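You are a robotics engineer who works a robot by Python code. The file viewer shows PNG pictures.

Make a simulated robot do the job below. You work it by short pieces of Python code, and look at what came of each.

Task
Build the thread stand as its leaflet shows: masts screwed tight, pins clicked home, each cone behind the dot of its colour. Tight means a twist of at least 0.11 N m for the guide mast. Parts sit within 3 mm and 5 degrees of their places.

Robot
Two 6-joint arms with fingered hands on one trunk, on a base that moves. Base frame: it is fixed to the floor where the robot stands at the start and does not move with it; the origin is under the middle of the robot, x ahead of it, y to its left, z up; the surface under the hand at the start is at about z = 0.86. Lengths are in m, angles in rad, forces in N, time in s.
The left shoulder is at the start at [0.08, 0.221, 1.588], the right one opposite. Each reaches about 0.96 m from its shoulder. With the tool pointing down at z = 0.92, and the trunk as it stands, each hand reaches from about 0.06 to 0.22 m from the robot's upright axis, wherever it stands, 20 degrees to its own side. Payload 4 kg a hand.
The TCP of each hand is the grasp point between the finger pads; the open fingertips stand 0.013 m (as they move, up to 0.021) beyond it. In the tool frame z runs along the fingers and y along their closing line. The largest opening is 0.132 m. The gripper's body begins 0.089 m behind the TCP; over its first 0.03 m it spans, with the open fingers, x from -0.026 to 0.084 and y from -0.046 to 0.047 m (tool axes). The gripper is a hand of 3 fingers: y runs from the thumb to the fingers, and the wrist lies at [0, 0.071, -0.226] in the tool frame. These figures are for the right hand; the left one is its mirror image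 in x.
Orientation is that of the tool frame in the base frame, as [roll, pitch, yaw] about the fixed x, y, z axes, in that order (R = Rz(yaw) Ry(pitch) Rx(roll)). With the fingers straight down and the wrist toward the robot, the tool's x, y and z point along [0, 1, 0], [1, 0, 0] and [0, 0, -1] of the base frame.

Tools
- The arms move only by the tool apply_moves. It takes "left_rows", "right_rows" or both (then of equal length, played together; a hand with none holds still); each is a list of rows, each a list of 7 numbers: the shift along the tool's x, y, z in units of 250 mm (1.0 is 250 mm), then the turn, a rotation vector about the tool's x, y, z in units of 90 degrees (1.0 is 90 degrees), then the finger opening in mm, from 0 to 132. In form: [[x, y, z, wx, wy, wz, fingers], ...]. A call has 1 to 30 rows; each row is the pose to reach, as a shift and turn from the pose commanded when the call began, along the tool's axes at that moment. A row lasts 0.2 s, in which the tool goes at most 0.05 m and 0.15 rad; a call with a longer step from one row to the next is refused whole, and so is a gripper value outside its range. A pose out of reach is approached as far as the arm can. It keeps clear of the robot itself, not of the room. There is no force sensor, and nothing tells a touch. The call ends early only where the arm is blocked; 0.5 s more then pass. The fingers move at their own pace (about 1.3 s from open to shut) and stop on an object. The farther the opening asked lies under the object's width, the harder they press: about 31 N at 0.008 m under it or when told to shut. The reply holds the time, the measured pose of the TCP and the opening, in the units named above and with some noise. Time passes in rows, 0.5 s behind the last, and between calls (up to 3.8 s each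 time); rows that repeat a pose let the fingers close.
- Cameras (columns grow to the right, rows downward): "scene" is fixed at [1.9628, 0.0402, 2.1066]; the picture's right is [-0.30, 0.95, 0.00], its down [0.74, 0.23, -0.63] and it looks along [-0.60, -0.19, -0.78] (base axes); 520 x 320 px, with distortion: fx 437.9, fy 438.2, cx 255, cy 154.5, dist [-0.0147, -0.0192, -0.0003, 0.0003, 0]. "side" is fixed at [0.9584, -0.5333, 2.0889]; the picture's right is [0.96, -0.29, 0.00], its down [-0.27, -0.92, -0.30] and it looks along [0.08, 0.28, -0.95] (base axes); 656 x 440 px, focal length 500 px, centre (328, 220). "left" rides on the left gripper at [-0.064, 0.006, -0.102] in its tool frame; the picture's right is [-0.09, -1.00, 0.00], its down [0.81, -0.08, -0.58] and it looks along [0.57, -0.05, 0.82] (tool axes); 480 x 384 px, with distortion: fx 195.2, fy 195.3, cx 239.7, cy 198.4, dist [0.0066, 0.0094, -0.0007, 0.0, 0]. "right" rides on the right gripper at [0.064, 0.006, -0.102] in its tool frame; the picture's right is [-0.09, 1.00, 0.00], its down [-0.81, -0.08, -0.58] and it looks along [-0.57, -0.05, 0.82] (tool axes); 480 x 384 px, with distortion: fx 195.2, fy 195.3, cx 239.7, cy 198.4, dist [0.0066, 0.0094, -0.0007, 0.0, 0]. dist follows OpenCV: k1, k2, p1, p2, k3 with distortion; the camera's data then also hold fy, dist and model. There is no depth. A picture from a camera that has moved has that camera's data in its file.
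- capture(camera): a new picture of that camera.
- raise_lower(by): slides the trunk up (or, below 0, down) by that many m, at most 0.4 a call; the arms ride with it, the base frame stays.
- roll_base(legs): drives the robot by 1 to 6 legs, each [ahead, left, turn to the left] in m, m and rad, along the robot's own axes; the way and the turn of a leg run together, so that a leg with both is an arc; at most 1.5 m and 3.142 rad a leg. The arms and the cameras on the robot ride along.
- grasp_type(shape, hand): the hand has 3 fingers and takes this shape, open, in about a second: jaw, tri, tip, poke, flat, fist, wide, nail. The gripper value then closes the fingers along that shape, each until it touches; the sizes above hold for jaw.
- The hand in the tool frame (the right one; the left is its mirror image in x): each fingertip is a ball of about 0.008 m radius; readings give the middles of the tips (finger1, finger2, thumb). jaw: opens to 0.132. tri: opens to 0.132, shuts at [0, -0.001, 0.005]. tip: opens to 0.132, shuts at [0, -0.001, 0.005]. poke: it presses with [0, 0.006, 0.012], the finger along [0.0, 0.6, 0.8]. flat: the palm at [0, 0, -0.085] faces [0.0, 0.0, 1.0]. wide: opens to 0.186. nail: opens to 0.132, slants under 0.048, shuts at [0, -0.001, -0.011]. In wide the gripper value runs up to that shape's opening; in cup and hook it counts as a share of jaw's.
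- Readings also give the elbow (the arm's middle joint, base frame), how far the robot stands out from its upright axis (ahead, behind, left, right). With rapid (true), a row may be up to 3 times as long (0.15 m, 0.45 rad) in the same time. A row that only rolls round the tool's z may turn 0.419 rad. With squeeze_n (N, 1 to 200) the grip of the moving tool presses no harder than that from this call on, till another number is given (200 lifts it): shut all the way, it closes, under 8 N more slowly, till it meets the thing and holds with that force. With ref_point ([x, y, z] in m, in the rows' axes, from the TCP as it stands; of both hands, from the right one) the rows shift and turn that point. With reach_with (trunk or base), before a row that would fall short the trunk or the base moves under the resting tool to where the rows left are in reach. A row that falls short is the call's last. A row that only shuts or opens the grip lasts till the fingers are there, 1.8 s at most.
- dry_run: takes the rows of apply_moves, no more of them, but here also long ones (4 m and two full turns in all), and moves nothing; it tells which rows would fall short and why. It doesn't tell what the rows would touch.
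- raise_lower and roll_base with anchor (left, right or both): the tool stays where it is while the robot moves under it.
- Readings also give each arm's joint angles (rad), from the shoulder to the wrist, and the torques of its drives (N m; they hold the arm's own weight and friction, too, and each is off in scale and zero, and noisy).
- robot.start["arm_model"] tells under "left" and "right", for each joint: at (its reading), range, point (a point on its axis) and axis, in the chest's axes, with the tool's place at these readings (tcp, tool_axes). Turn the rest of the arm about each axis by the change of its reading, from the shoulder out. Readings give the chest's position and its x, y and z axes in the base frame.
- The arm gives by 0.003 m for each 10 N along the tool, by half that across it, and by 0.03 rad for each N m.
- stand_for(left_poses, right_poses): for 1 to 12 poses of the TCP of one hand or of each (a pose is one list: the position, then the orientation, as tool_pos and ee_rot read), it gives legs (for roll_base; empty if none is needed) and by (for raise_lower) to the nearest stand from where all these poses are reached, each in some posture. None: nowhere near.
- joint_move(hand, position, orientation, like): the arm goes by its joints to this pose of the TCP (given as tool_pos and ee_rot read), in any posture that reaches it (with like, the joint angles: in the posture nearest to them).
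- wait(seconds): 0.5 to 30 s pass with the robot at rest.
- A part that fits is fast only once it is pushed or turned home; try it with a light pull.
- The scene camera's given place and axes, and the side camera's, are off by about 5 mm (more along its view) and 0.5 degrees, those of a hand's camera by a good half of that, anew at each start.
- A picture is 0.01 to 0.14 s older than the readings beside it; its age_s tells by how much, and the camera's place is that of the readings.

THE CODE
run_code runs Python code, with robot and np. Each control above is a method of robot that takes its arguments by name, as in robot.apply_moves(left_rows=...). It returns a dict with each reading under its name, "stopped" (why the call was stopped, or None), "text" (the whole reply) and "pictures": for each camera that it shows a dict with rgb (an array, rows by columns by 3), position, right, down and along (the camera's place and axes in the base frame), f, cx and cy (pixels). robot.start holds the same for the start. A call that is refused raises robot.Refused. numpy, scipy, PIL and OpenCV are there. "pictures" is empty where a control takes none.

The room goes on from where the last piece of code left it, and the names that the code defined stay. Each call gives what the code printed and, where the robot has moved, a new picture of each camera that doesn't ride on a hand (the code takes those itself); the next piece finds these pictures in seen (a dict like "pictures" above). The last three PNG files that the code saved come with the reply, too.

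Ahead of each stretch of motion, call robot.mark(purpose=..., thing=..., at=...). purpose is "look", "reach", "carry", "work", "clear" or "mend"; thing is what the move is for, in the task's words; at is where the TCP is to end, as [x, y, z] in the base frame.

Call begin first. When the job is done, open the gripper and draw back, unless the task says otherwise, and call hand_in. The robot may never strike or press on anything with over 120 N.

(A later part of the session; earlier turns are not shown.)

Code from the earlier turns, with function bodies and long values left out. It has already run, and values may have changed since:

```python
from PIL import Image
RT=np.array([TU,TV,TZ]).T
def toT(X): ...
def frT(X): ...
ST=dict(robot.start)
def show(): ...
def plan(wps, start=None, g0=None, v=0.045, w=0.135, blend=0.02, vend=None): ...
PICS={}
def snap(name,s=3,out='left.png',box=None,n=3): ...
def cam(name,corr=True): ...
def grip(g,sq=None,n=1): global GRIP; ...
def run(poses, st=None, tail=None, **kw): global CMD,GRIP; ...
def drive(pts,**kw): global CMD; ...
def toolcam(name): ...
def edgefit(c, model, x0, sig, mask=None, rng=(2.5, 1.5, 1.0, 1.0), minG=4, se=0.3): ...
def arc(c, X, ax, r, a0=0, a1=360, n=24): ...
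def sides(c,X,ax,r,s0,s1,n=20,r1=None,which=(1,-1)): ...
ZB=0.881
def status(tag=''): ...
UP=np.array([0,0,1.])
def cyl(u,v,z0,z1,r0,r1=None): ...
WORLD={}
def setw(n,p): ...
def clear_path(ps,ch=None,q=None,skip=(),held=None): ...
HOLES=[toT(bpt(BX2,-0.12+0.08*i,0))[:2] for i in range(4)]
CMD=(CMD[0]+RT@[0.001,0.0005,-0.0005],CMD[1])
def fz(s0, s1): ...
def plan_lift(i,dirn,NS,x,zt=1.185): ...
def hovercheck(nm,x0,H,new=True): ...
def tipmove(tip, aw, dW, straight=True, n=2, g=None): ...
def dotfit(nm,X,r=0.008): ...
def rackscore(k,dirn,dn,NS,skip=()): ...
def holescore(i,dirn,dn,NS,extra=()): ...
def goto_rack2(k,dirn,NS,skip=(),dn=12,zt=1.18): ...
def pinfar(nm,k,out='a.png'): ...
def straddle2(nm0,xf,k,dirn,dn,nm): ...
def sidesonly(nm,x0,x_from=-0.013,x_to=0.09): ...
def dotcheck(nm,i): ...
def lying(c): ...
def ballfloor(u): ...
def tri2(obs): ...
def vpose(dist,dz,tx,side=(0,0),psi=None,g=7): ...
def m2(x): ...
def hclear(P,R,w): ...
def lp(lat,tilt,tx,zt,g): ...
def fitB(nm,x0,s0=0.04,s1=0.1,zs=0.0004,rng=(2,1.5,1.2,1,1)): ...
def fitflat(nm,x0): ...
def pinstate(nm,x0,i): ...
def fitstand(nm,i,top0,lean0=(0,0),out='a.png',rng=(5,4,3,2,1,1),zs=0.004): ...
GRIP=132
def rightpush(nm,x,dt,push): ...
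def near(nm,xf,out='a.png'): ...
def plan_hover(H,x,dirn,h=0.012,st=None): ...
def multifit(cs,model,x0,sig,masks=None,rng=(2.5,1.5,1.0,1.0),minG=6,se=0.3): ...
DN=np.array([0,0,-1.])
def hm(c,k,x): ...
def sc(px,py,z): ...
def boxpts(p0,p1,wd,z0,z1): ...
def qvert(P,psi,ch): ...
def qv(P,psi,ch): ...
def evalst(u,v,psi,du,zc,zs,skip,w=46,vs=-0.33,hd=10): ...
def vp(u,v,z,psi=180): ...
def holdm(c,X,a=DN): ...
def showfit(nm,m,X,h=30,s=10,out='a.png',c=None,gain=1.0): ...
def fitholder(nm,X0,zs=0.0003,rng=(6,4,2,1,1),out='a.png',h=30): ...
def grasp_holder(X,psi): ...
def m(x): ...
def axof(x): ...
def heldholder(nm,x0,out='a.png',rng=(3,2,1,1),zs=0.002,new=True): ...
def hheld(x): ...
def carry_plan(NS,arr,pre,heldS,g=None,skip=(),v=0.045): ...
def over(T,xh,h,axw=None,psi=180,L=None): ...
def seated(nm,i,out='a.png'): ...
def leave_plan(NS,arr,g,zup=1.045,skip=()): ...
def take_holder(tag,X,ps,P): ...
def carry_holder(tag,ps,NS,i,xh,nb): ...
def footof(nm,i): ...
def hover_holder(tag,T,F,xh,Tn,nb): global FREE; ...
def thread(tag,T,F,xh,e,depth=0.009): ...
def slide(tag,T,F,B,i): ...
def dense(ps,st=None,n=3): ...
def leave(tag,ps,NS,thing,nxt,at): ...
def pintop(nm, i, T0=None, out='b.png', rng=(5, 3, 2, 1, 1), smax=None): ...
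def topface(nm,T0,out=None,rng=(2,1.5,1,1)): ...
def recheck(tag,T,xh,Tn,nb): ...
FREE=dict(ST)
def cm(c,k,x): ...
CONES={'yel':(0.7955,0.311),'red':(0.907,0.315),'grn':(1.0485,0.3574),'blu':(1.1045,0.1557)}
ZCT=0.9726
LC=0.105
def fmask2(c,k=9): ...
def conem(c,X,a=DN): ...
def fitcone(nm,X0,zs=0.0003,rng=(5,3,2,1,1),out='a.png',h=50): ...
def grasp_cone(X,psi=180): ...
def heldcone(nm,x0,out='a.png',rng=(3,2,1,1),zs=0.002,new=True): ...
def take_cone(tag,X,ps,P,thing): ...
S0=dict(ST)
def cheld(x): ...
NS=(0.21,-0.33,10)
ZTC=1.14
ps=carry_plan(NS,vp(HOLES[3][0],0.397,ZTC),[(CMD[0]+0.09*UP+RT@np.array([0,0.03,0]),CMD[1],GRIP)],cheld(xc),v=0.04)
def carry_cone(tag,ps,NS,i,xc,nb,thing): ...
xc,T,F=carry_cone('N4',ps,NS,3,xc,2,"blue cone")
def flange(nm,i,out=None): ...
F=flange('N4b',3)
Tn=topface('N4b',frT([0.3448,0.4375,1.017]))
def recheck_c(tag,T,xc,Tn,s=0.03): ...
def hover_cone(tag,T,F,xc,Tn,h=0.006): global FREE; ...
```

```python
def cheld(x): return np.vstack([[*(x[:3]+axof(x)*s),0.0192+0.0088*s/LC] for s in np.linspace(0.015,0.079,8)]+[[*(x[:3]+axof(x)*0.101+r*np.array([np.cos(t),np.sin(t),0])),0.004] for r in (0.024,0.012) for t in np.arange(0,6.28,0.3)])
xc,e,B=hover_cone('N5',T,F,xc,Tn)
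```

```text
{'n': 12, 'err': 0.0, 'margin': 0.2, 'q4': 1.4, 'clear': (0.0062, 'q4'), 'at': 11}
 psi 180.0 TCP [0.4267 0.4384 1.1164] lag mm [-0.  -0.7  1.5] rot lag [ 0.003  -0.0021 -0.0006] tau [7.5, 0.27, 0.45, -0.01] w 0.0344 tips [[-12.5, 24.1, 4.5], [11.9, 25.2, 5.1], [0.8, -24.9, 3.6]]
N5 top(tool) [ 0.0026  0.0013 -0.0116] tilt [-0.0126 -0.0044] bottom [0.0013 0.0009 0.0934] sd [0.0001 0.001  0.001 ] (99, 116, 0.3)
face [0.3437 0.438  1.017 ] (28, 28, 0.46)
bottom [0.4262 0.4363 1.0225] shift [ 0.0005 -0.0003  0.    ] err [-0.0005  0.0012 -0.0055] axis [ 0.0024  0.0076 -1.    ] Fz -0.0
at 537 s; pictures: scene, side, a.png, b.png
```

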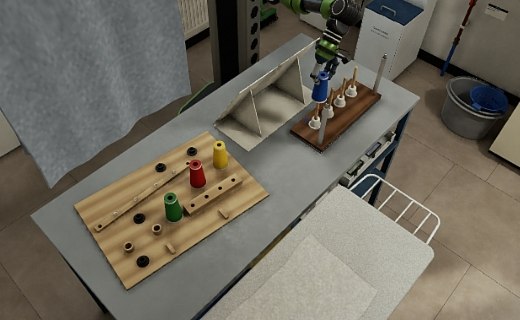

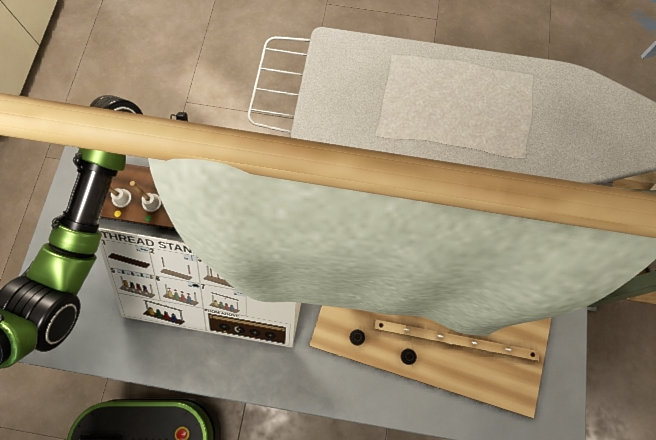

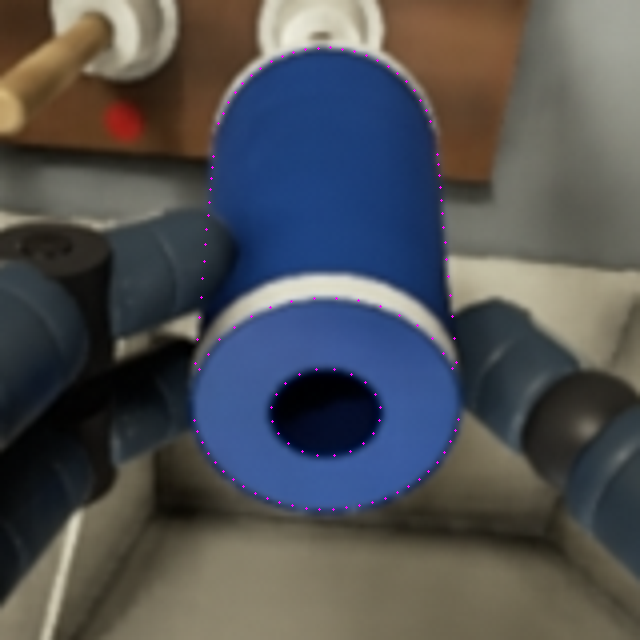

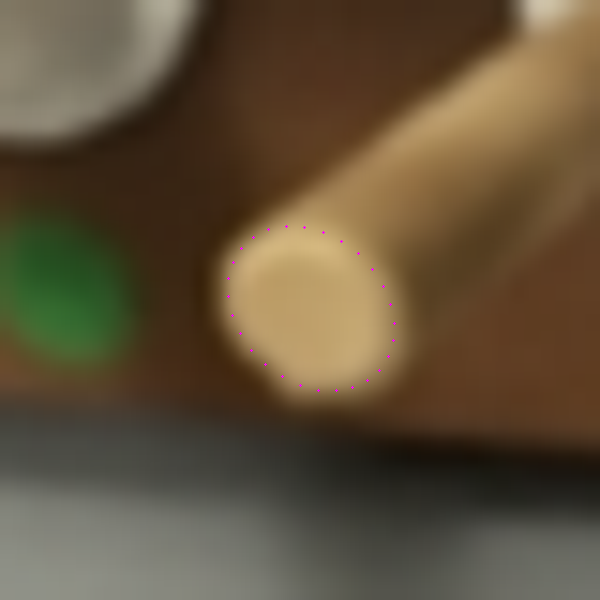

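```python
def lower(d,lat=np.zeros(3),v=0.012):
    n=max(1,int(np.ceil(d/v)));run([(CMD[0]+lat*min(1,(k+1)/max(1,n/2))-d*(k+1)/n*UP,CMD[1],GRIP) for k in range(n)],CMD);status()
lower(0.017,RT@np.array([-0.0004,0.0007,0]),0.009)
x1,e,B=recheck_c('N6',T,xc,Tn)
if abs(x1[3:]-xc[3:]).max()<0.02 and fz(FREE,ST)<4 and np.linalg.norm(e[:2])<0.002:
    lower(0.027,e*np.array([.6,.6,0]),0.007);x1,e,B=recheck_c('N7',T,xc,Tn)
```

```text
psi 180.0 TCP [0.4275 0.4391 1.0987] lag mm [ 1.2 -0.7  0.8] rot lag [ 0.002  -0.0021 -0.0006] tau [6.79, 0.25, 0.54, -0.09] w 0.0344 tips [[-12.5, 24.1, 4.5], [11.9, 25.2, 5.1], [0.8, -24.9, 3.6]]
N6 top(tool) [ 0.0022  0.0015 -0.0124] tilt [-0.01   -0.0057] bottom [0.0011 0.001  0.0926] sd [0.0002 0.0011 0.0009] (99, 116, 0.36)
face [0.3444 0.4389 1.017 ] (22, 28, 0.35)
bottom [0.4264 0.4367 1.0056] shift [0.0012 0.0005 0.    ] err [-0.0004  0.0011  0.0114] axis [ 0.0025  0.0049 -1.    ] Fz 0.9
 psi 179.8 TCP [0.428  0.4392 1.0726] lag mm [ 1.9 -1.4  1.7] rot lag [ 0.002  -0.0021 -0.0026] tau [7.14, 0.22, 0.55, -0.1] w 0.0344 tips [[-12.5, 24.1, 4.5], [11.9, 25.2, 5.1], [0.8, -24.9, 3.6]]
N7 top(tool) [ 0.0018  0.0015 -0.0132] tilt [-0.0067 -0.0054] bottom [0.0011 0.0009 0.0918] sd [0.0001 0.001  0.0009] (101, 116, 0.22)
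face [0.3435 0.4384 1.017 ] (22, 28, 0.41)
bottom [0.4258 0.4371 0.981 ] shift [0.0003 0.     0.    ] err [-0.0003  0.0004  0.036 ] axis [ 0.0024  0.0013 -1.    ] Fz 0.7
at 539 s; pictures: scene, side, a.png, b.png
```

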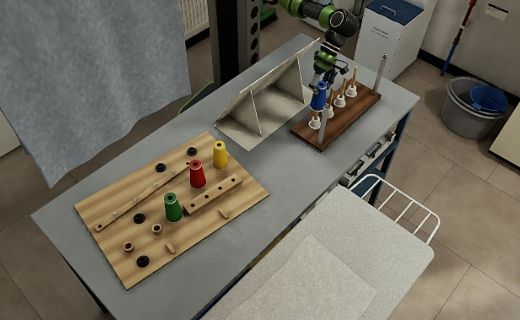

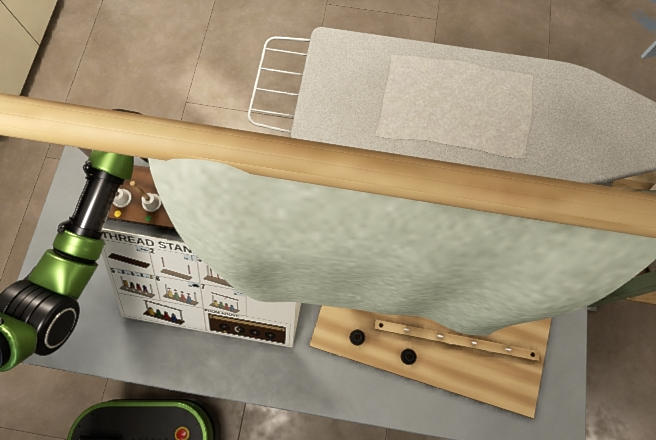

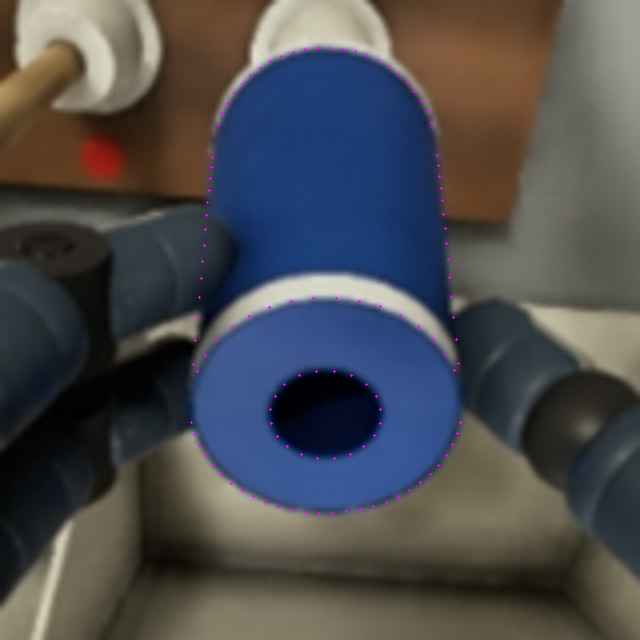

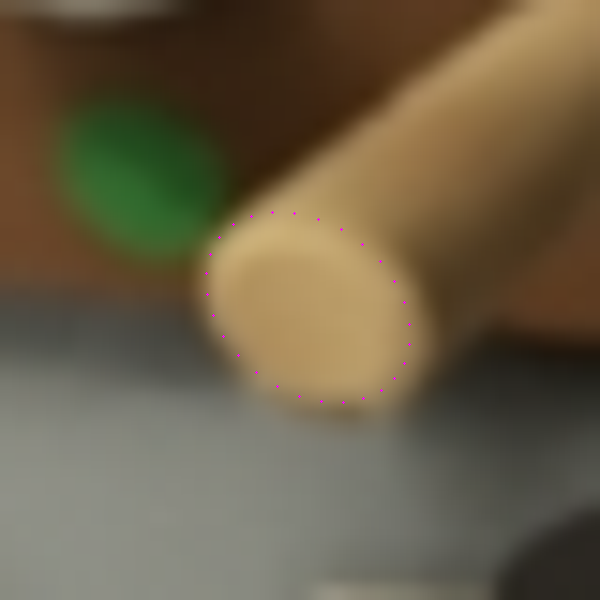

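```python
xc=x1
lower(B[2]-0.909,(F-B)*np.array([.6,.6,0]),0.015)
def conestate(tag,xc):
    x=heldcone(tag,xc);c=cam(tag);B=c['t']+c['R']@(x[:3]+axof(x)*LC);print('bottom',toT(B),'axis',(c['R']@axof(x))@RT,'Fz %.1f'%fz(FREE,ST));return x,B
x1,B=conestate('N8',xc)
```

```text
psi 180.0 TCP [0.427  0.4401 1.0012] lag mm [ 1.7 -0.6  2.3] rot lag [ 0.003  -0.0021 -0.0006] tau [7.42, 0.26, 0.43, -0.06] w 0.034 tips [[-12.5, 24.1, 4.5], [11.9, 25.2, 5.1], [0.8, -24.9, 3.6]]
N8 top(tool) [ 0.0018  0.0014 -0.0131] tilt [-0.008  -0.0042] bottom [0.001  0.001  0.0919] sd [0.0001 0.001  0.0009] (96, 116, 0.28)
bottom [0.4244 0.4384 0.9086] axis [ 0.0002  0.0039 -1.    ] Fz 0.1
at 541 s; pictures: scene, side, a.png
```

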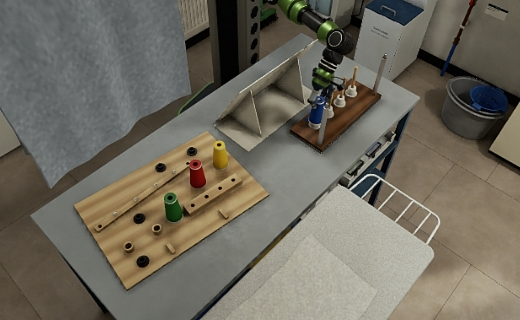

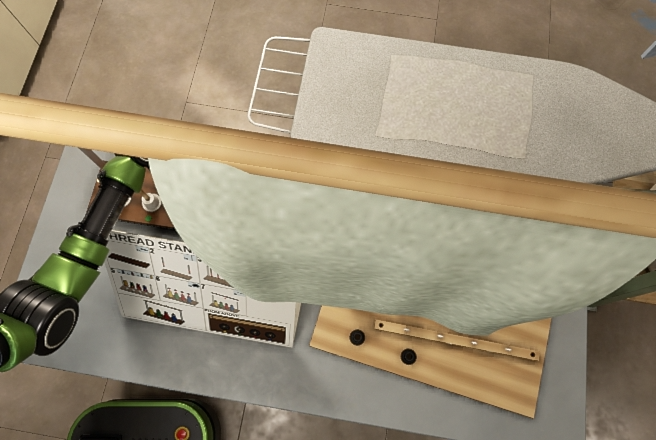

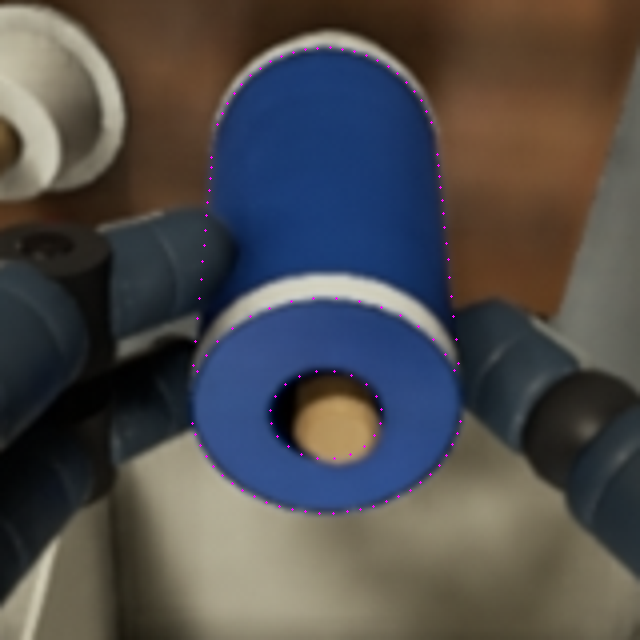

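```python
lower(B[2]-0.8835,RT@np.array([0.001,-0.0005,0]),0.009)
x1,B=conestate('N9',xc)
```

```text
psi 180.0 TCP [0.4247 0.439  0.9778] lag mm [-1.6 -1.2  4. ] rot lag [ 0.005  -0.0041 -0.0006] tau [4.69, -0.2, 0.5, -0.15] w 0.0342 tips [[-12.9, 22.6, 4.6], [11.9, 25.2, 5.1], [0.8, -24.9, 3.6]]
N9 top(tool) [ 0.0014  0.0014 -0.0143] tilt [-0.0264 -0.0001] bottom [-0.0013  0.0014  0.0907] sd [0.0001 0.001  0.0011] (90, 116, 0.39)
bottom [0.4239 0.439  0.8867] axis [-0.0016  0.0245 -0.9997] Fz 6.8
at 542 s; pictures: scene, side, a.png
```

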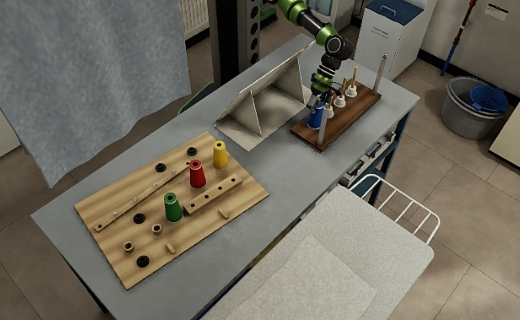

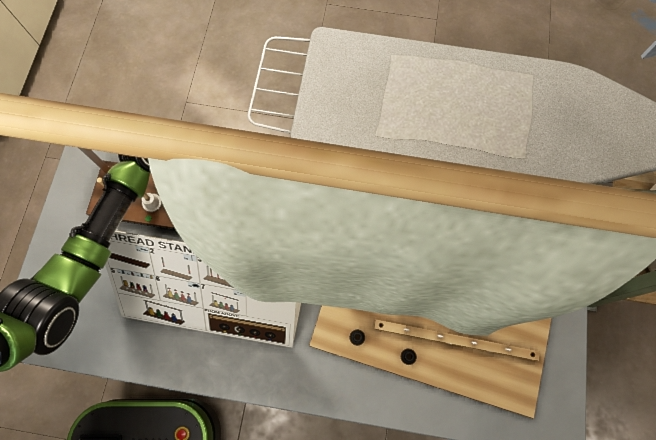

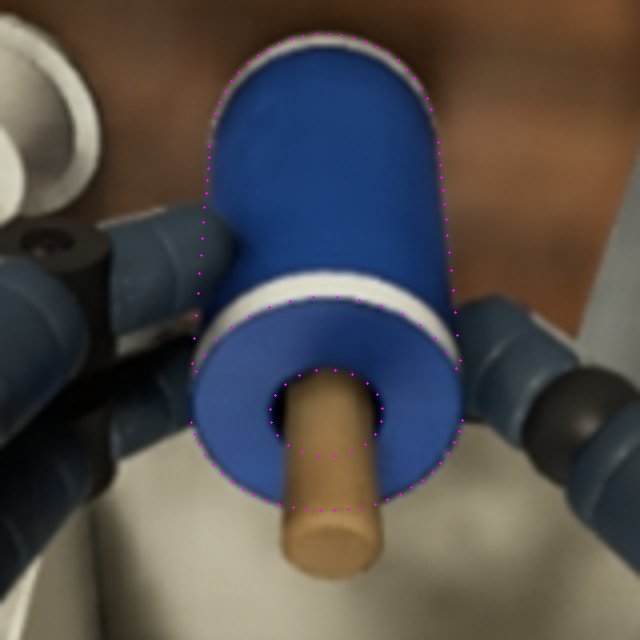

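```python
robot.mark(purpose="clear",thing="blue cone",at=list(map(float,CMD[0])))
grip(50);status()
def conem2(c,X,a):
    X=np.array(X);return [arc(c,X,a,0.0192,90,150,12),arc(c,X,a,0.0192,210,270,12),arc(c,X,a,0.0192,-70,70,16),arc(c,X,a,0.0079,-100,100,12),arc(c,X+a*0.0983,a,0.0273,-70,70,24)]+sides(c,X,a,0.0199,0.008,0.093,14,r1=0.0269)
def standing(nm,i,x0,out='a.png'):
    snap(nm,out=None);c=toolcam(nm);m=lambda x:conem2(c,np.array(x[:3]),axof(x))
    x,sd,info=edgefit(c,m,x0,[.003,.003,.002,.03,.03],fmask2(c),rng=(2,1.5,1,1));cw=cam(nm);Tt=cw['t']+cw['R']@x[:3];aw=cw['R']@axof(x)
    print('cone top',toT(Tt),'bottom',toT(Tt+aw*LC),'axis',aw@RT,info)
    if out: showfit(nm,m(x),x[:3]+[0,0,0.025],80,4,out,c=c)
    return Tt
standing('N10',3,xc)
```

```text
psi 180.0 TCP [0.4266 0.4386 0.9728] lag mm [ 0.3 -1.6 -1. ] rot lag [ 0.003  -0.0021 -0.0006] tau [6.32, 0.18, 0.46, -0.02] w 0.0502 tips [[-12.5, 32.6, 4.0], [10.7, 33.1, 5.2], [0.9, -32.7, 4.3]]
cone top [0.426  0.4375 0.9865] bottom [0.4258 0.4383 0.8815] axis [-0.002   0.0075 -1.    ] (71, 104, 0.27)
at 543 s; pictures: scene, side, a.png
```

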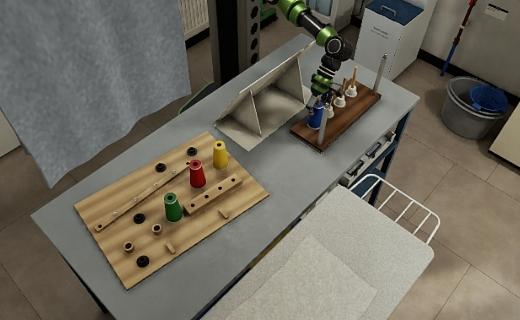

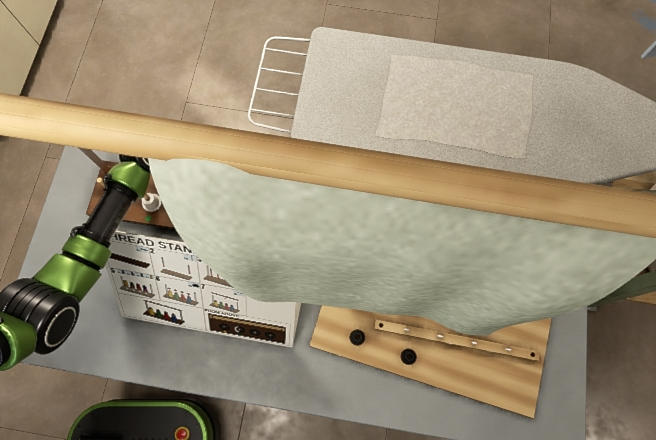

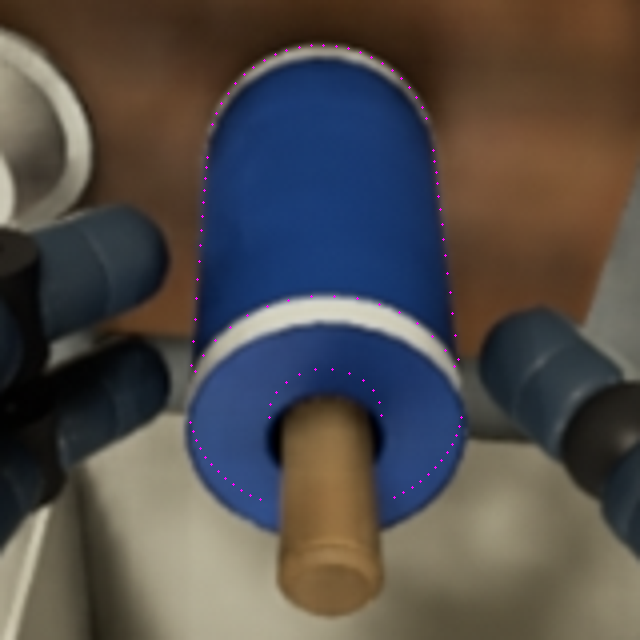

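```python
def standing(nm,i,out='b.png',new=True):
    if new: snap(nm,out=None)
    c=cam(nm);m=lambda x:conem2(c,np.array(x[:3]),np.array([x[3],x[4],-1.]))
    x,sd,info=edgefit(c,m,[*frT([*HOLES[i][:2],0.9905]),0,0],[.003,.003,.002,.02,.02],fmask2(c),rng=(2,1.5,1,1));Tt=x[:3];aw=np.array([x[3],x[4],-1.])
    print('cone top',toT(Tt),'bottom',toT(Tt+aw*LC),'axis',aw@RT,info)
    if out: showfit(nm,m(x),Tt+0.035*DN,80,4,out)
    return Tt
standing('N10',3,new=False)
setw('k4',cyl(*HOLES[3][:2],ZB,0.9905,0.028,0.0192))
NS=(0.70,-0.33,10)
ps=leave_plan(NS,vp(CONES['red'][0],0.41,1.06),56)
info=clear_path(dense(ps))[0];print(info)
```

```text
cone top [0.4261 0.4365 0.9912] bottom [0.4256 0.4394 0.8862] axis [-0.0044  0.0273 -1.    ] (100, 104, 0.38)
{'n': 4, 'err': 0.0, 'margin': 0.37, 'q4': 1.07, 'clear': (0.0061, 'k4'), 'at': 0} (0.032, 'q4', np.float64(0.08)) hov [0.4111 0.4101 1.06  ]
{'n': 12, 'err': 0.0, 'margin': 0.37, 'q4': 1.02, 'clear': (0.0051, 'k4'), 'at': 0}
at 543 s; pictures: b.png
```

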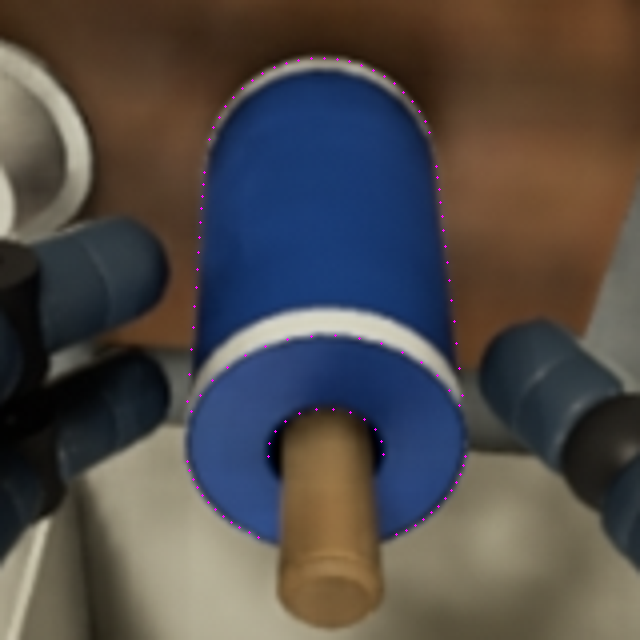

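```python
_c2=conem2
def conem2(c,X,a): return _c2(c,X,a)+[arc(c,np.array(X)+a*LC,a,0.028,-50,50,20)]
def standing(nm,i,out='b.png',new=True):
    if new: snap(nm,out=None)
    c=cam(nm);best=None
    m=lambda x:conem2(c,np.array(x[:3]),np.array([x[3],x[4],-1.]))
    for dv in (-0.012,0,0.012):
        x,sd,info=edgefit(c,m,[*frT([*HOLES[i][:2],0.9905]),*(RT@np.array([0,dv,0]))[:2]],[.003,.003,.002,.02,.02],fmask2(c),rng=(2,1.2,1,0.8))
        sc_=info[0]/(0.15+info[2])
        if best is None or sc_>best[0]: best=(sc_,x,info)
    _,x,info=best;Tt=x[:3];aw=np.array([x[3],x[4],-1.])
    print('cone top',toT(Tt),'bottom',toT(Tt+aw*LC),'axis',aw@RT,info)
    if out: showfit(nm,m(x),Tt+0.035*DN,80,4,out)
    return Tt
standing('N10',3,new=False)
def leave(tag,ps,NS,thing,nxt,at,mc=0.004):
    info=clear_path(dense(ps))[0];assert info['clear'][0]>mc,info
    robot.mark(purpose="clear",thing=thing,at=list(map(float,ps[-1][0])))
    run(ps,CMD);snap(tag+'0',out=None)
    robot.mark(purpose="reach",thing=nxt,at=list(map(float,at)))
    drive([NS]);show();snap(tag+'1',out=None)
leave('O',ps,NS,"blue cone","red cone",frT([*CONES['red'],0.96]))
X=fitcone('O1',frT([*CONES['red'],ZCT]))
P,R=grasp_cone(X)
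ps=plan([(P+0.06*UP,R,56),(P,R,56)],start=CMD,blend=0.02);print(clear_path(dense(ps),skip=('red',))[0],clear_path(dense(ps))[0])
```

```text
cone top [0.4261 0.4362 0.9909] bottom [0.4259 0.4369 0.8859] axis [-0.0023  0.0071 -1.    ] (119, 124, 0.2)
t 547.6 TCP(T) [0.9158 0.4092 1.0603] psi 180.0 z(T) [-0.0036  0.     -1.    ] grip 0.0558 stand [ 0.707 -0.331 10.06 ] chest z 1.5703
  q [1.215, 0.384, 0.0, 1.447, 0.688, -1.653, 1.876] tau [2.35, 16.85, -0.08, 6.71, 0.13, 0.51, -0.05]
cone [0.9074 0.3134 0.9721] tool [0.0953 0.0083 0.0879] [0.0001 0.0002 0.0002] (112, 116, 0.3)
{'n': 15, 'err': 0.0, 'margin': 0.36, 'q4': 1.45, 'clear': (0.0348, 'yel'), 'at': 14} {'n': 15, 'err': 0.0, 'margin': 0.36, 'q4': 1.45, 'clear': (0.0064, 'red'), 'at': 14}
at 548 s; pictures: scene, side, b.png, a.png
```

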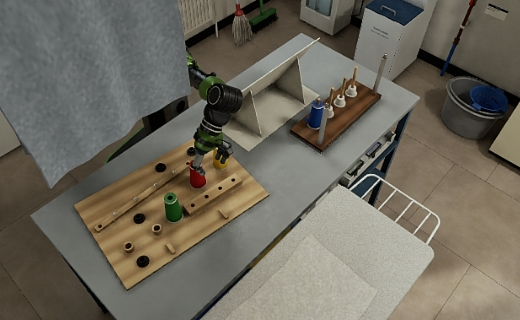

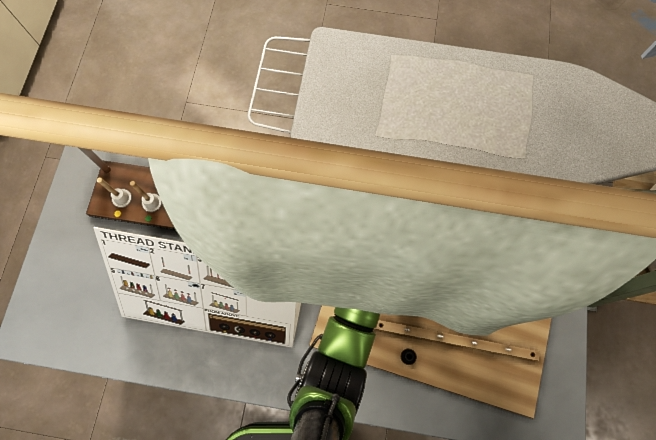

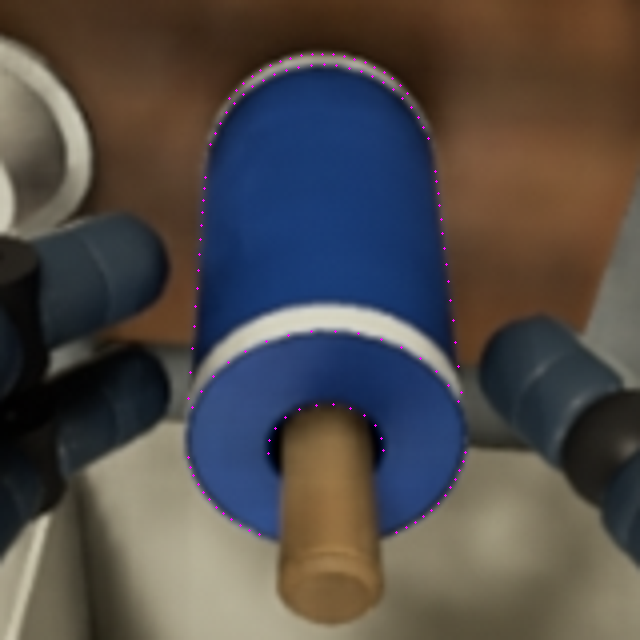

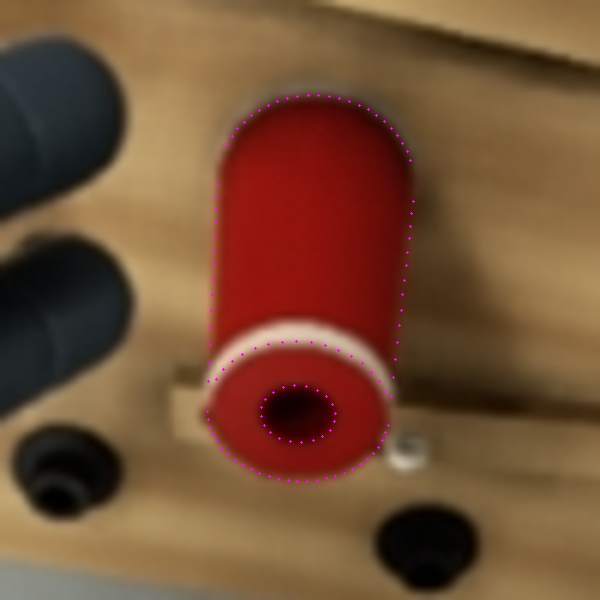

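```python
xc=take_cone('O2',X,ps,P,"red cone")
WORLD.pop('red',None)
NS=(0.135,-0.33,10)
ps=carry_plan(NS,vp(HOLES[2][0],0.397,ZTC),[(CMD[0]+0.07*UP,CMD[1],GRIP)],cheld(xc),v=0.04);print(clear_path(dense(ps),held=cheld(xc))[0])
```

```text
cone [0.9078 0.3135 0.9718] tool [-0.0017  0.0005 -0.0134] [0.     0.0001 0.0001] (112, 116, 0.33)
offset [-0.0017 -0.0008 -0.0004]
 psi 180.0 TCP [0.9089 0.3124 0.9589] lag mm [ 0.2 -1.  -0.2] rot lag [ 0.      0.0026 -0.0006] tau [5.97, 0.1, 0.28, -0.12] w 0.035 tips [[-12.3, 24.3, 4.3], [11.9, 23.9, 5.0], [-0.7, -25.2, 3.0]]
O2b top(tool) [-0.001   0.0014 -0.0129] tilt [-0.0043 -0.0076] bottom [-0.0015  0.0006  0.0921] sd [0.0001 0.0009 0.0009] (111, 116, 0.29)
{'n': 7, 'err': 0.0, 'margin': 0.19, 'q4': 1.58, 'clear': (0.0305, 'rack'), 'at': 0} (0.032, 'q3', np.float64(1.0)) hov [0.9162 0.3959 1.14  ]
{'n': 21, 'err': 0.0, 'margin': 0.19, 'q4': 1.54, 'clear': (0.0305, 'rack'), 'at': 2}
at 551 s; pictures: scene, side, b.png, a.png
```

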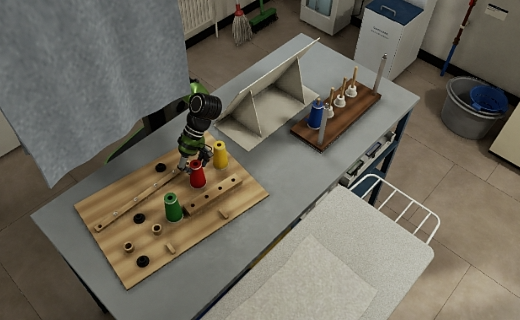

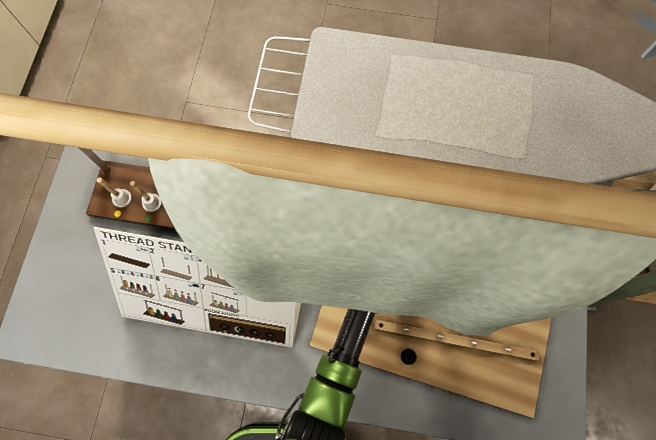

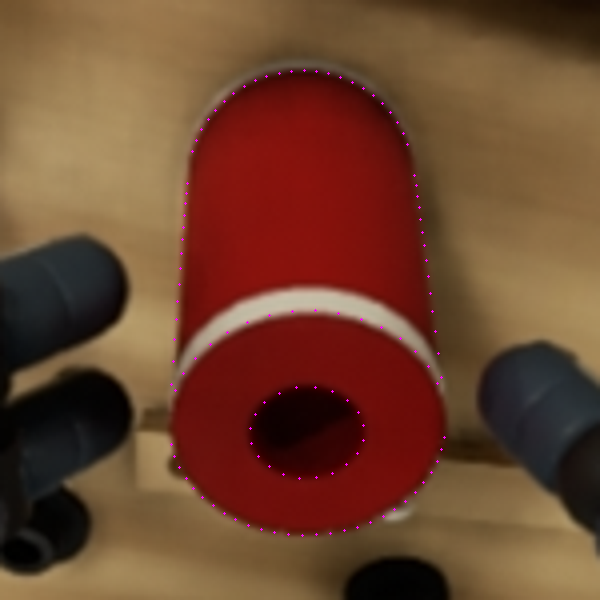

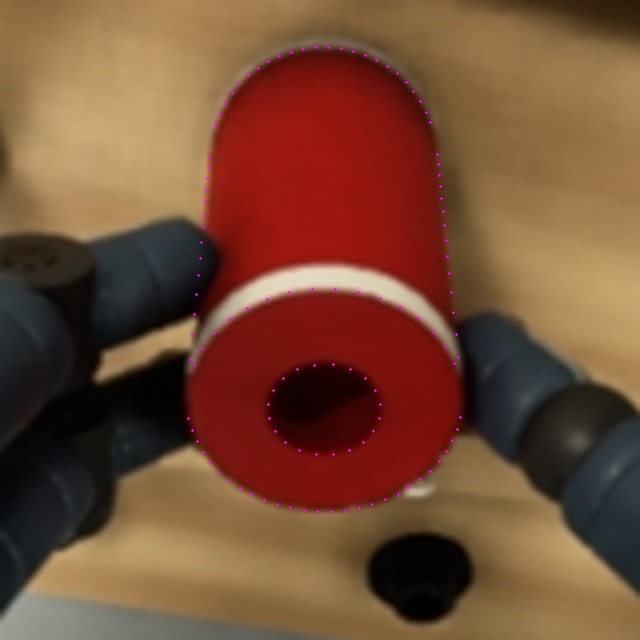

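```python
def heldcone(nm,x0,out='a.png',rng=(2,1.2,1,0.8),zs=0.001,new=True):
    if new: snap(nm,out=None)
    c=toolcam(nm);m=lambda x:conem(c,np.array(x[:3]),axof(x))+[arc(c,np.array(x[:3])+axof(x)*LC,axof(x),0.028,-50,50,20)];best=None
    for dv in (-0.012,0,0.012):
        x,sd,info=edgefit(c,m,np.array(x0)+[0,0,0,dv,0],[.003,.003,zs,.04,.04],fmask2(c),rng=rng);sc_=info[0]/(0.15+info[2])
        if best is None or sc_>best[0]: best=(sc_,x,info)
    _,x,info=best
    print(nm,'top(tool)',x[:3],'tilt',x[3:],'bottom',x[:3]+axof(x)*LC,info)
    if out: showfit(nm,m(x),x[:3]+[0,0,0.025],80,4,out,c=c)
    return x
xc,T,F=carry_cone('O3',ps,NS,2,xc,1,"red cone")
F=flange('O3b',2);Tn=topface('O3b',frT([0.2638,0.4355,1.017]))
```

```text
O3a top(tool) [-0.0009  0.002  -0.0124] tilt [-0.0127 -0.0209] bottom [-0.0022 -0.0002  0.0926] (123, 136, 0.21)
 psi 180.0 TCP [0.9135 0.3982 1.1393] lag mm [-2.7  2.3 -0.7] rot lag [-0.002   0.0016 -0.0017] tau [6.6, 0.12, 0.59, -0.09] w 0.034 tips [[-12.3, 24.3, 4.3], [11.9, 23.9, 5.0], [-0.1, -23.7, 3.1]]
t 556.8 TCP(T) [0.3517 0.4028 1.1387] psi 179.8 z(T) [-0.0006 -0.002  -1.    ] grip 0.034 stand [ 0.142 -0.325 10.232] chest z 1.5704
  q [1.206, 0.41, 0.0, 1.646, 0.709, -1.82, 2.028] tau [1.69, 17.73, -0.79, 6.99, 0.26, 0.61, -0.02]
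O3b top(tool) [-0.0006  0.002  -0.0116] tilt [-0.0148 -0.0214] bottom [-0.0021 -0.0002  0.0933] (119, 136, 0.27)
pin 3 top [0.3449 0.4383 1.017 ] foot [0.3459 0.4328 0.881 ] lean [-0.001   0.0056  0.136 ] (68, 70, 0.21)
holder 3 centre [0.3459 0.4364 0.881 ] (48, 48, 0.12)
face [0.2645 0.4362 1.017 ] (26, 28, 0.35)
at 557 s; pictures: scene, side, a.png, b.png, c.png
```

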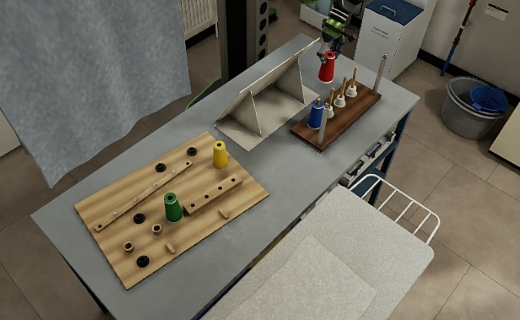

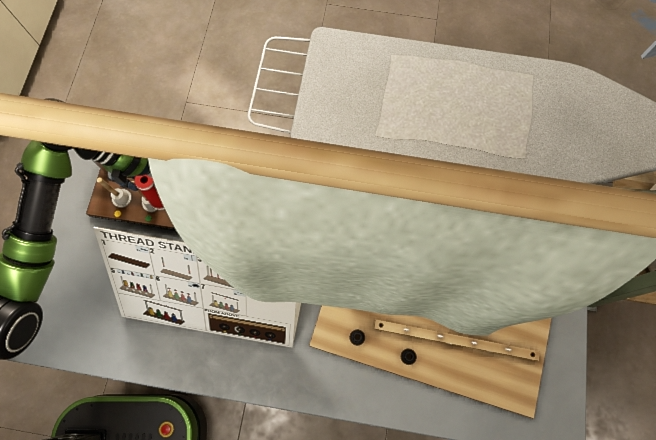

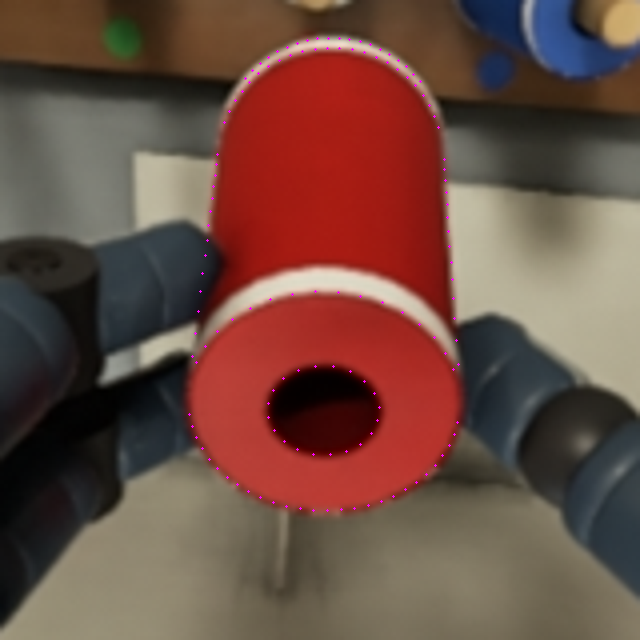

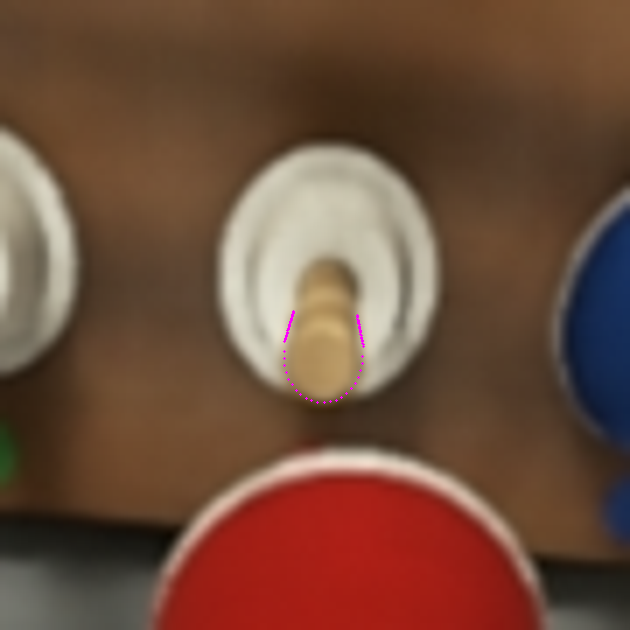

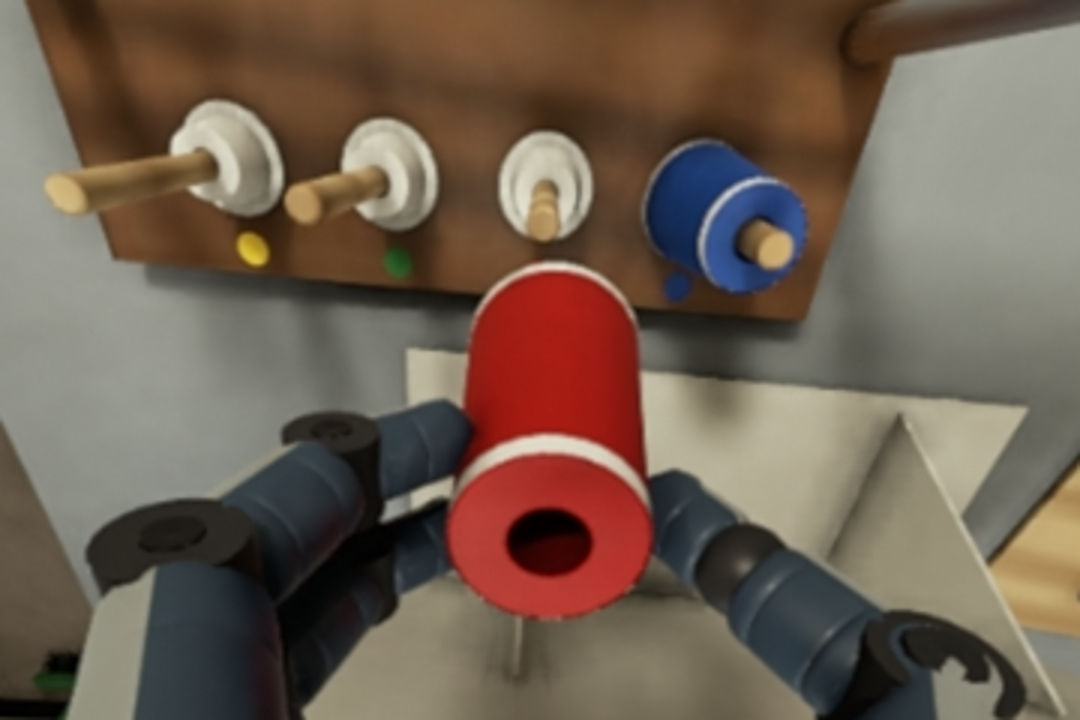

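```python
def place_cone(tag,T,F,xc,Tn,i,thing):
    global FREE
    P,R=over(T,xc,-0.02,None,L=LC)
    ps=plan([(P+0.038*UP,R,GRIP),(P,R,GRIP)],start=CMD,v=0.025,blend=0.008)
    info=clear_path(dense(ps),held=cheld(xc),skip=('q%d'%(i+1),))[0];print(info);assert info['clear'][0]>0.015,info
    run(ps,CMD);status();FREE=dict(ST);x,e,B=recheck_c(tag+'a',T,xc,Tn)
    assert abs(x[3:]-xc[3:]).max()<0.02
    if np.linalg.norm(e[:2])>0.0014:
        run([(CMD[0]+e*np.array([1,1,0])-0.004*UP,CMD[1],GRIP)],CMD);status();x,e,B=recheck_c(tag+'b',T,x,Tn)
        assert np.linalg.norm(e[:2])<0.0018
    return x,e,B
def seat_cone(tag,T,F,x,e,B,i,thing):
    p0=CMD[0]+e*np.array([.6,.6,0]);d=B[2]-0.8855;lat=(F-T)*np.array([1,1,0])
    ds=[0.006,0.013,0.021,0.033,0.048,0.063,0.078,d-0.02,d-0.009,d-0.003,d];ds=[s for k,s in enumerate(ds) if k>6 or s<d-0.026]
    ps=[(p0+lat*min(1,max(0,(s-0.02)/0.06))-s*UP,CMD[1],GRIP) for s in ds]
    info=clear_path(ps,skip=('q%d'%(i+1),'s%d'%(i+1)))[0];print(info);assert info['clear'][0]>0.006,info
    run(ps,CMD);status();x1,B1=conestate(tag+'c',x)
    assert B1[2]<0.8895 and abs(x1[2]-x[2])<0.003
    robot.mark(purpose="clear",thing=thing,at=list(map(float,CMD[0])))
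    grip(49);status();standing(tag+'d',i);setw('k%d'%(i+1),cyl(*HOLES[i][:2],ZB,0.9905,0.028,0.0192))
xc,e,B=place_cone('O4',T,F,xc,Tn,2,"red cone")
seat_cone('O4',T,F,xc,e,B,2,"red cone")
```

```text
{'n': 12, 'err': 0.0, 'margin': 0.2, 'q4': 1.39, 'clear': (0.0354, 'k4'), 'at': 11}
 psi 179.9 TCP [0.346  0.4379 1.093 ] lag mm [-0.6  0.4  2.7] rot lag [ 0.0018  0.0032 -0.0008] tau [6.58, 0.26, 0.31, -0.06] w 0.034 tips [[-12.3, 24.3, 4.3], [11.9, 23.9, 5.0], [-0.1, -23.7, 3.1]]
O4a top(tool) [-0.0011  0.002  -0.0127] tilt [-0.0105 -0.0208] bottom [-0.0022 -0.0002  0.0923] (115, 136, 0.24)
face [0.2628 0.4358 1.017 ] (25, 28, 0.37)
bottom [0.3442 0.4386 1.    ] shift [-0.0018 -0.0004  0.    ] err [-0.0005 -0.0006  0.017 ] axis [-0.0031 -0.0033 -1.    ] Fz -0.0
{'n': 11, 'err': 0.0, 'margin': 0.32, 'q4': 1.08, 'clear': (0.0109, 'k4'), 'at': 10}
 psi 179.9 TCP [0.3473 0.435  0.9781] lag mm [-0.1 -0.3  2.3] rot lag [ 0.0018  0.0032 -0.0008] tau [5.68, 0.06, 0.57, -0.14] w 0.034 tips [[-12.3, 24.3, 4.3], [11.9, 23.9, 5.0], [-0.1, -23.7, 3.1]]
O4c top(tool) [-0.001   0.0019 -0.013 ] tilt [-0.015  -0.0205] bottom [-0.0026 -0.0002  0.092 ] (117, 136, 0.26)
bottom [0.3455 0.436  0.8857] axis [-0.0038  0.0014 -1.    ] Fz 2.6
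 psi 179.9 TCP [0.3486 0.4358 0.9777] lag mm [1.2 0.5 1.9] rot lag [ 0.0018  0.0052 -0.0018] tau [6.45, 0.2, 0.31, 0.01] w 0.0488 tips [[-12.4, 32.5, 4.9], [11.7, 31.5, 5.3], [0.2, -33.6, 3.9]]
cone top [0.3465 0.4353 0.9911] bottom [0.3463 0.4361 0.8861] axis [-0.0024  0.0075 -1.    ] (119, 124, 0.23)
at 563 s; pictures: scene, side, a.png, b.png
```

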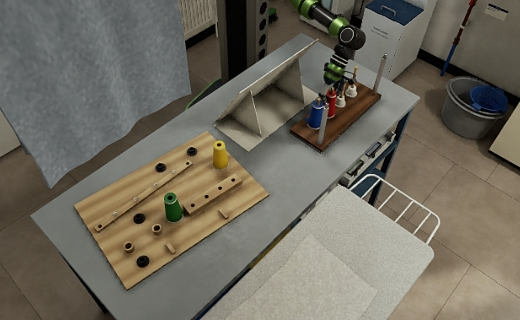

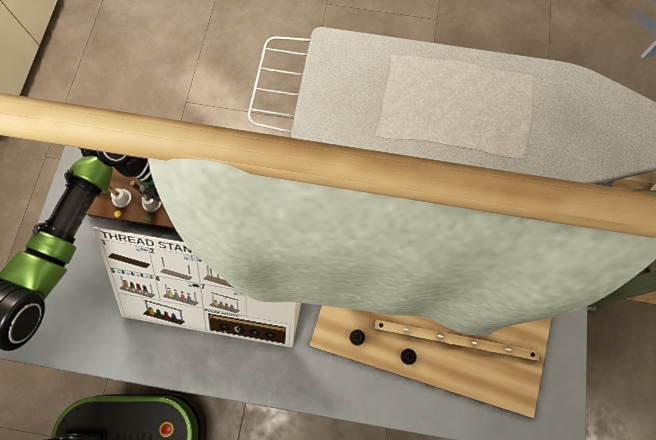

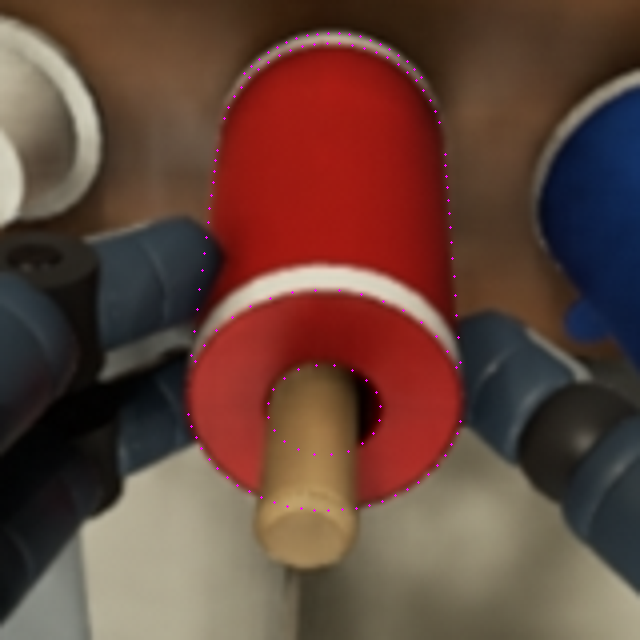

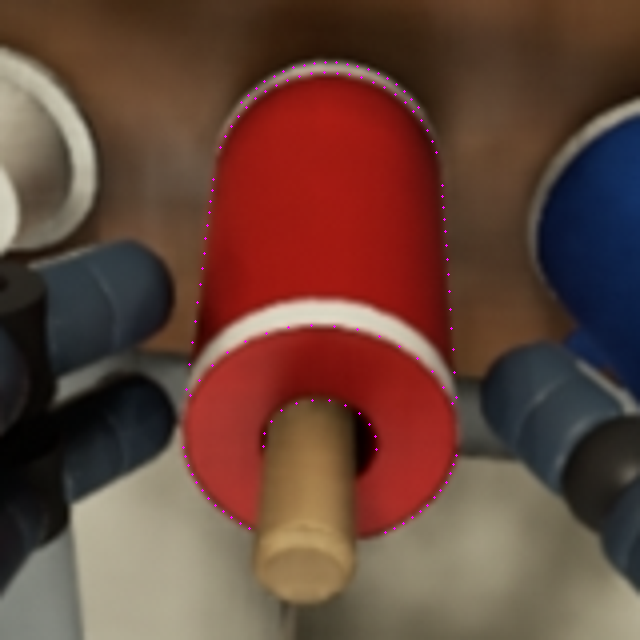

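```python
NS=(0.84,-0.33,10)
ps=leave_plan(NS,vp(CONES['grn'][0],0.41,1.06),56)
leave('P',ps,NS,"red cone","green cone",frT([*CONES['grn'],0.96]),mc=0.003)
X=fitcone('P1',frT([*CONES['grn'],ZCT]))
P,R=grasp_cone(X)
ps=plan([(P+0.06*UP,R,56),(P,R,56)],start=CMD,blend=0.02);print(clear_path(dense(ps),skip=('grn',))[0],clear_path(dense(ps))[0])
```

```text
{'n': 4, 'err': 0.0, 'margin': 0.36, 'q4': 1.14, 'clear': (0.0058, 'k3'), 'at': 0} (0.0302, 'q3', np.float64(0.04)) hov [0.349  0.4152 1.06  ]
t 568.7 TCP(T) [1.057  0.4038 1.0619] psi 179.3 z(T) [ 0.0007  0.005  -1.    ] grip 0.0549 stand [ 0.843 -0.333  9.659] chest z 1.5702
  q [1.222, 0.379, 0.0, 1.459, 0.688, -1.658, 1.873] tau [1.82, 17.58, -0.21, 6.52, 0.1, 0.53, -0.04]
cone [1.0487 0.3561 0.9719] tool [0.0476 0.0069 0.0896] [0.0001 0.0001 0.0002] (113, 116, 0.27)
{'n': 12, 'err': 0.0, 'margin': 0.36, 'q4': 1.36, 'clear': (0.052, 'rack'), 'at': 11} {'n': 12, 'err': 0.0, 'margin': 0.36, 'q4': 1.36, 'clear': (0.0067, 'grn'), 'at': 11}
at 569 s; pictures: scene, side, a.png
```

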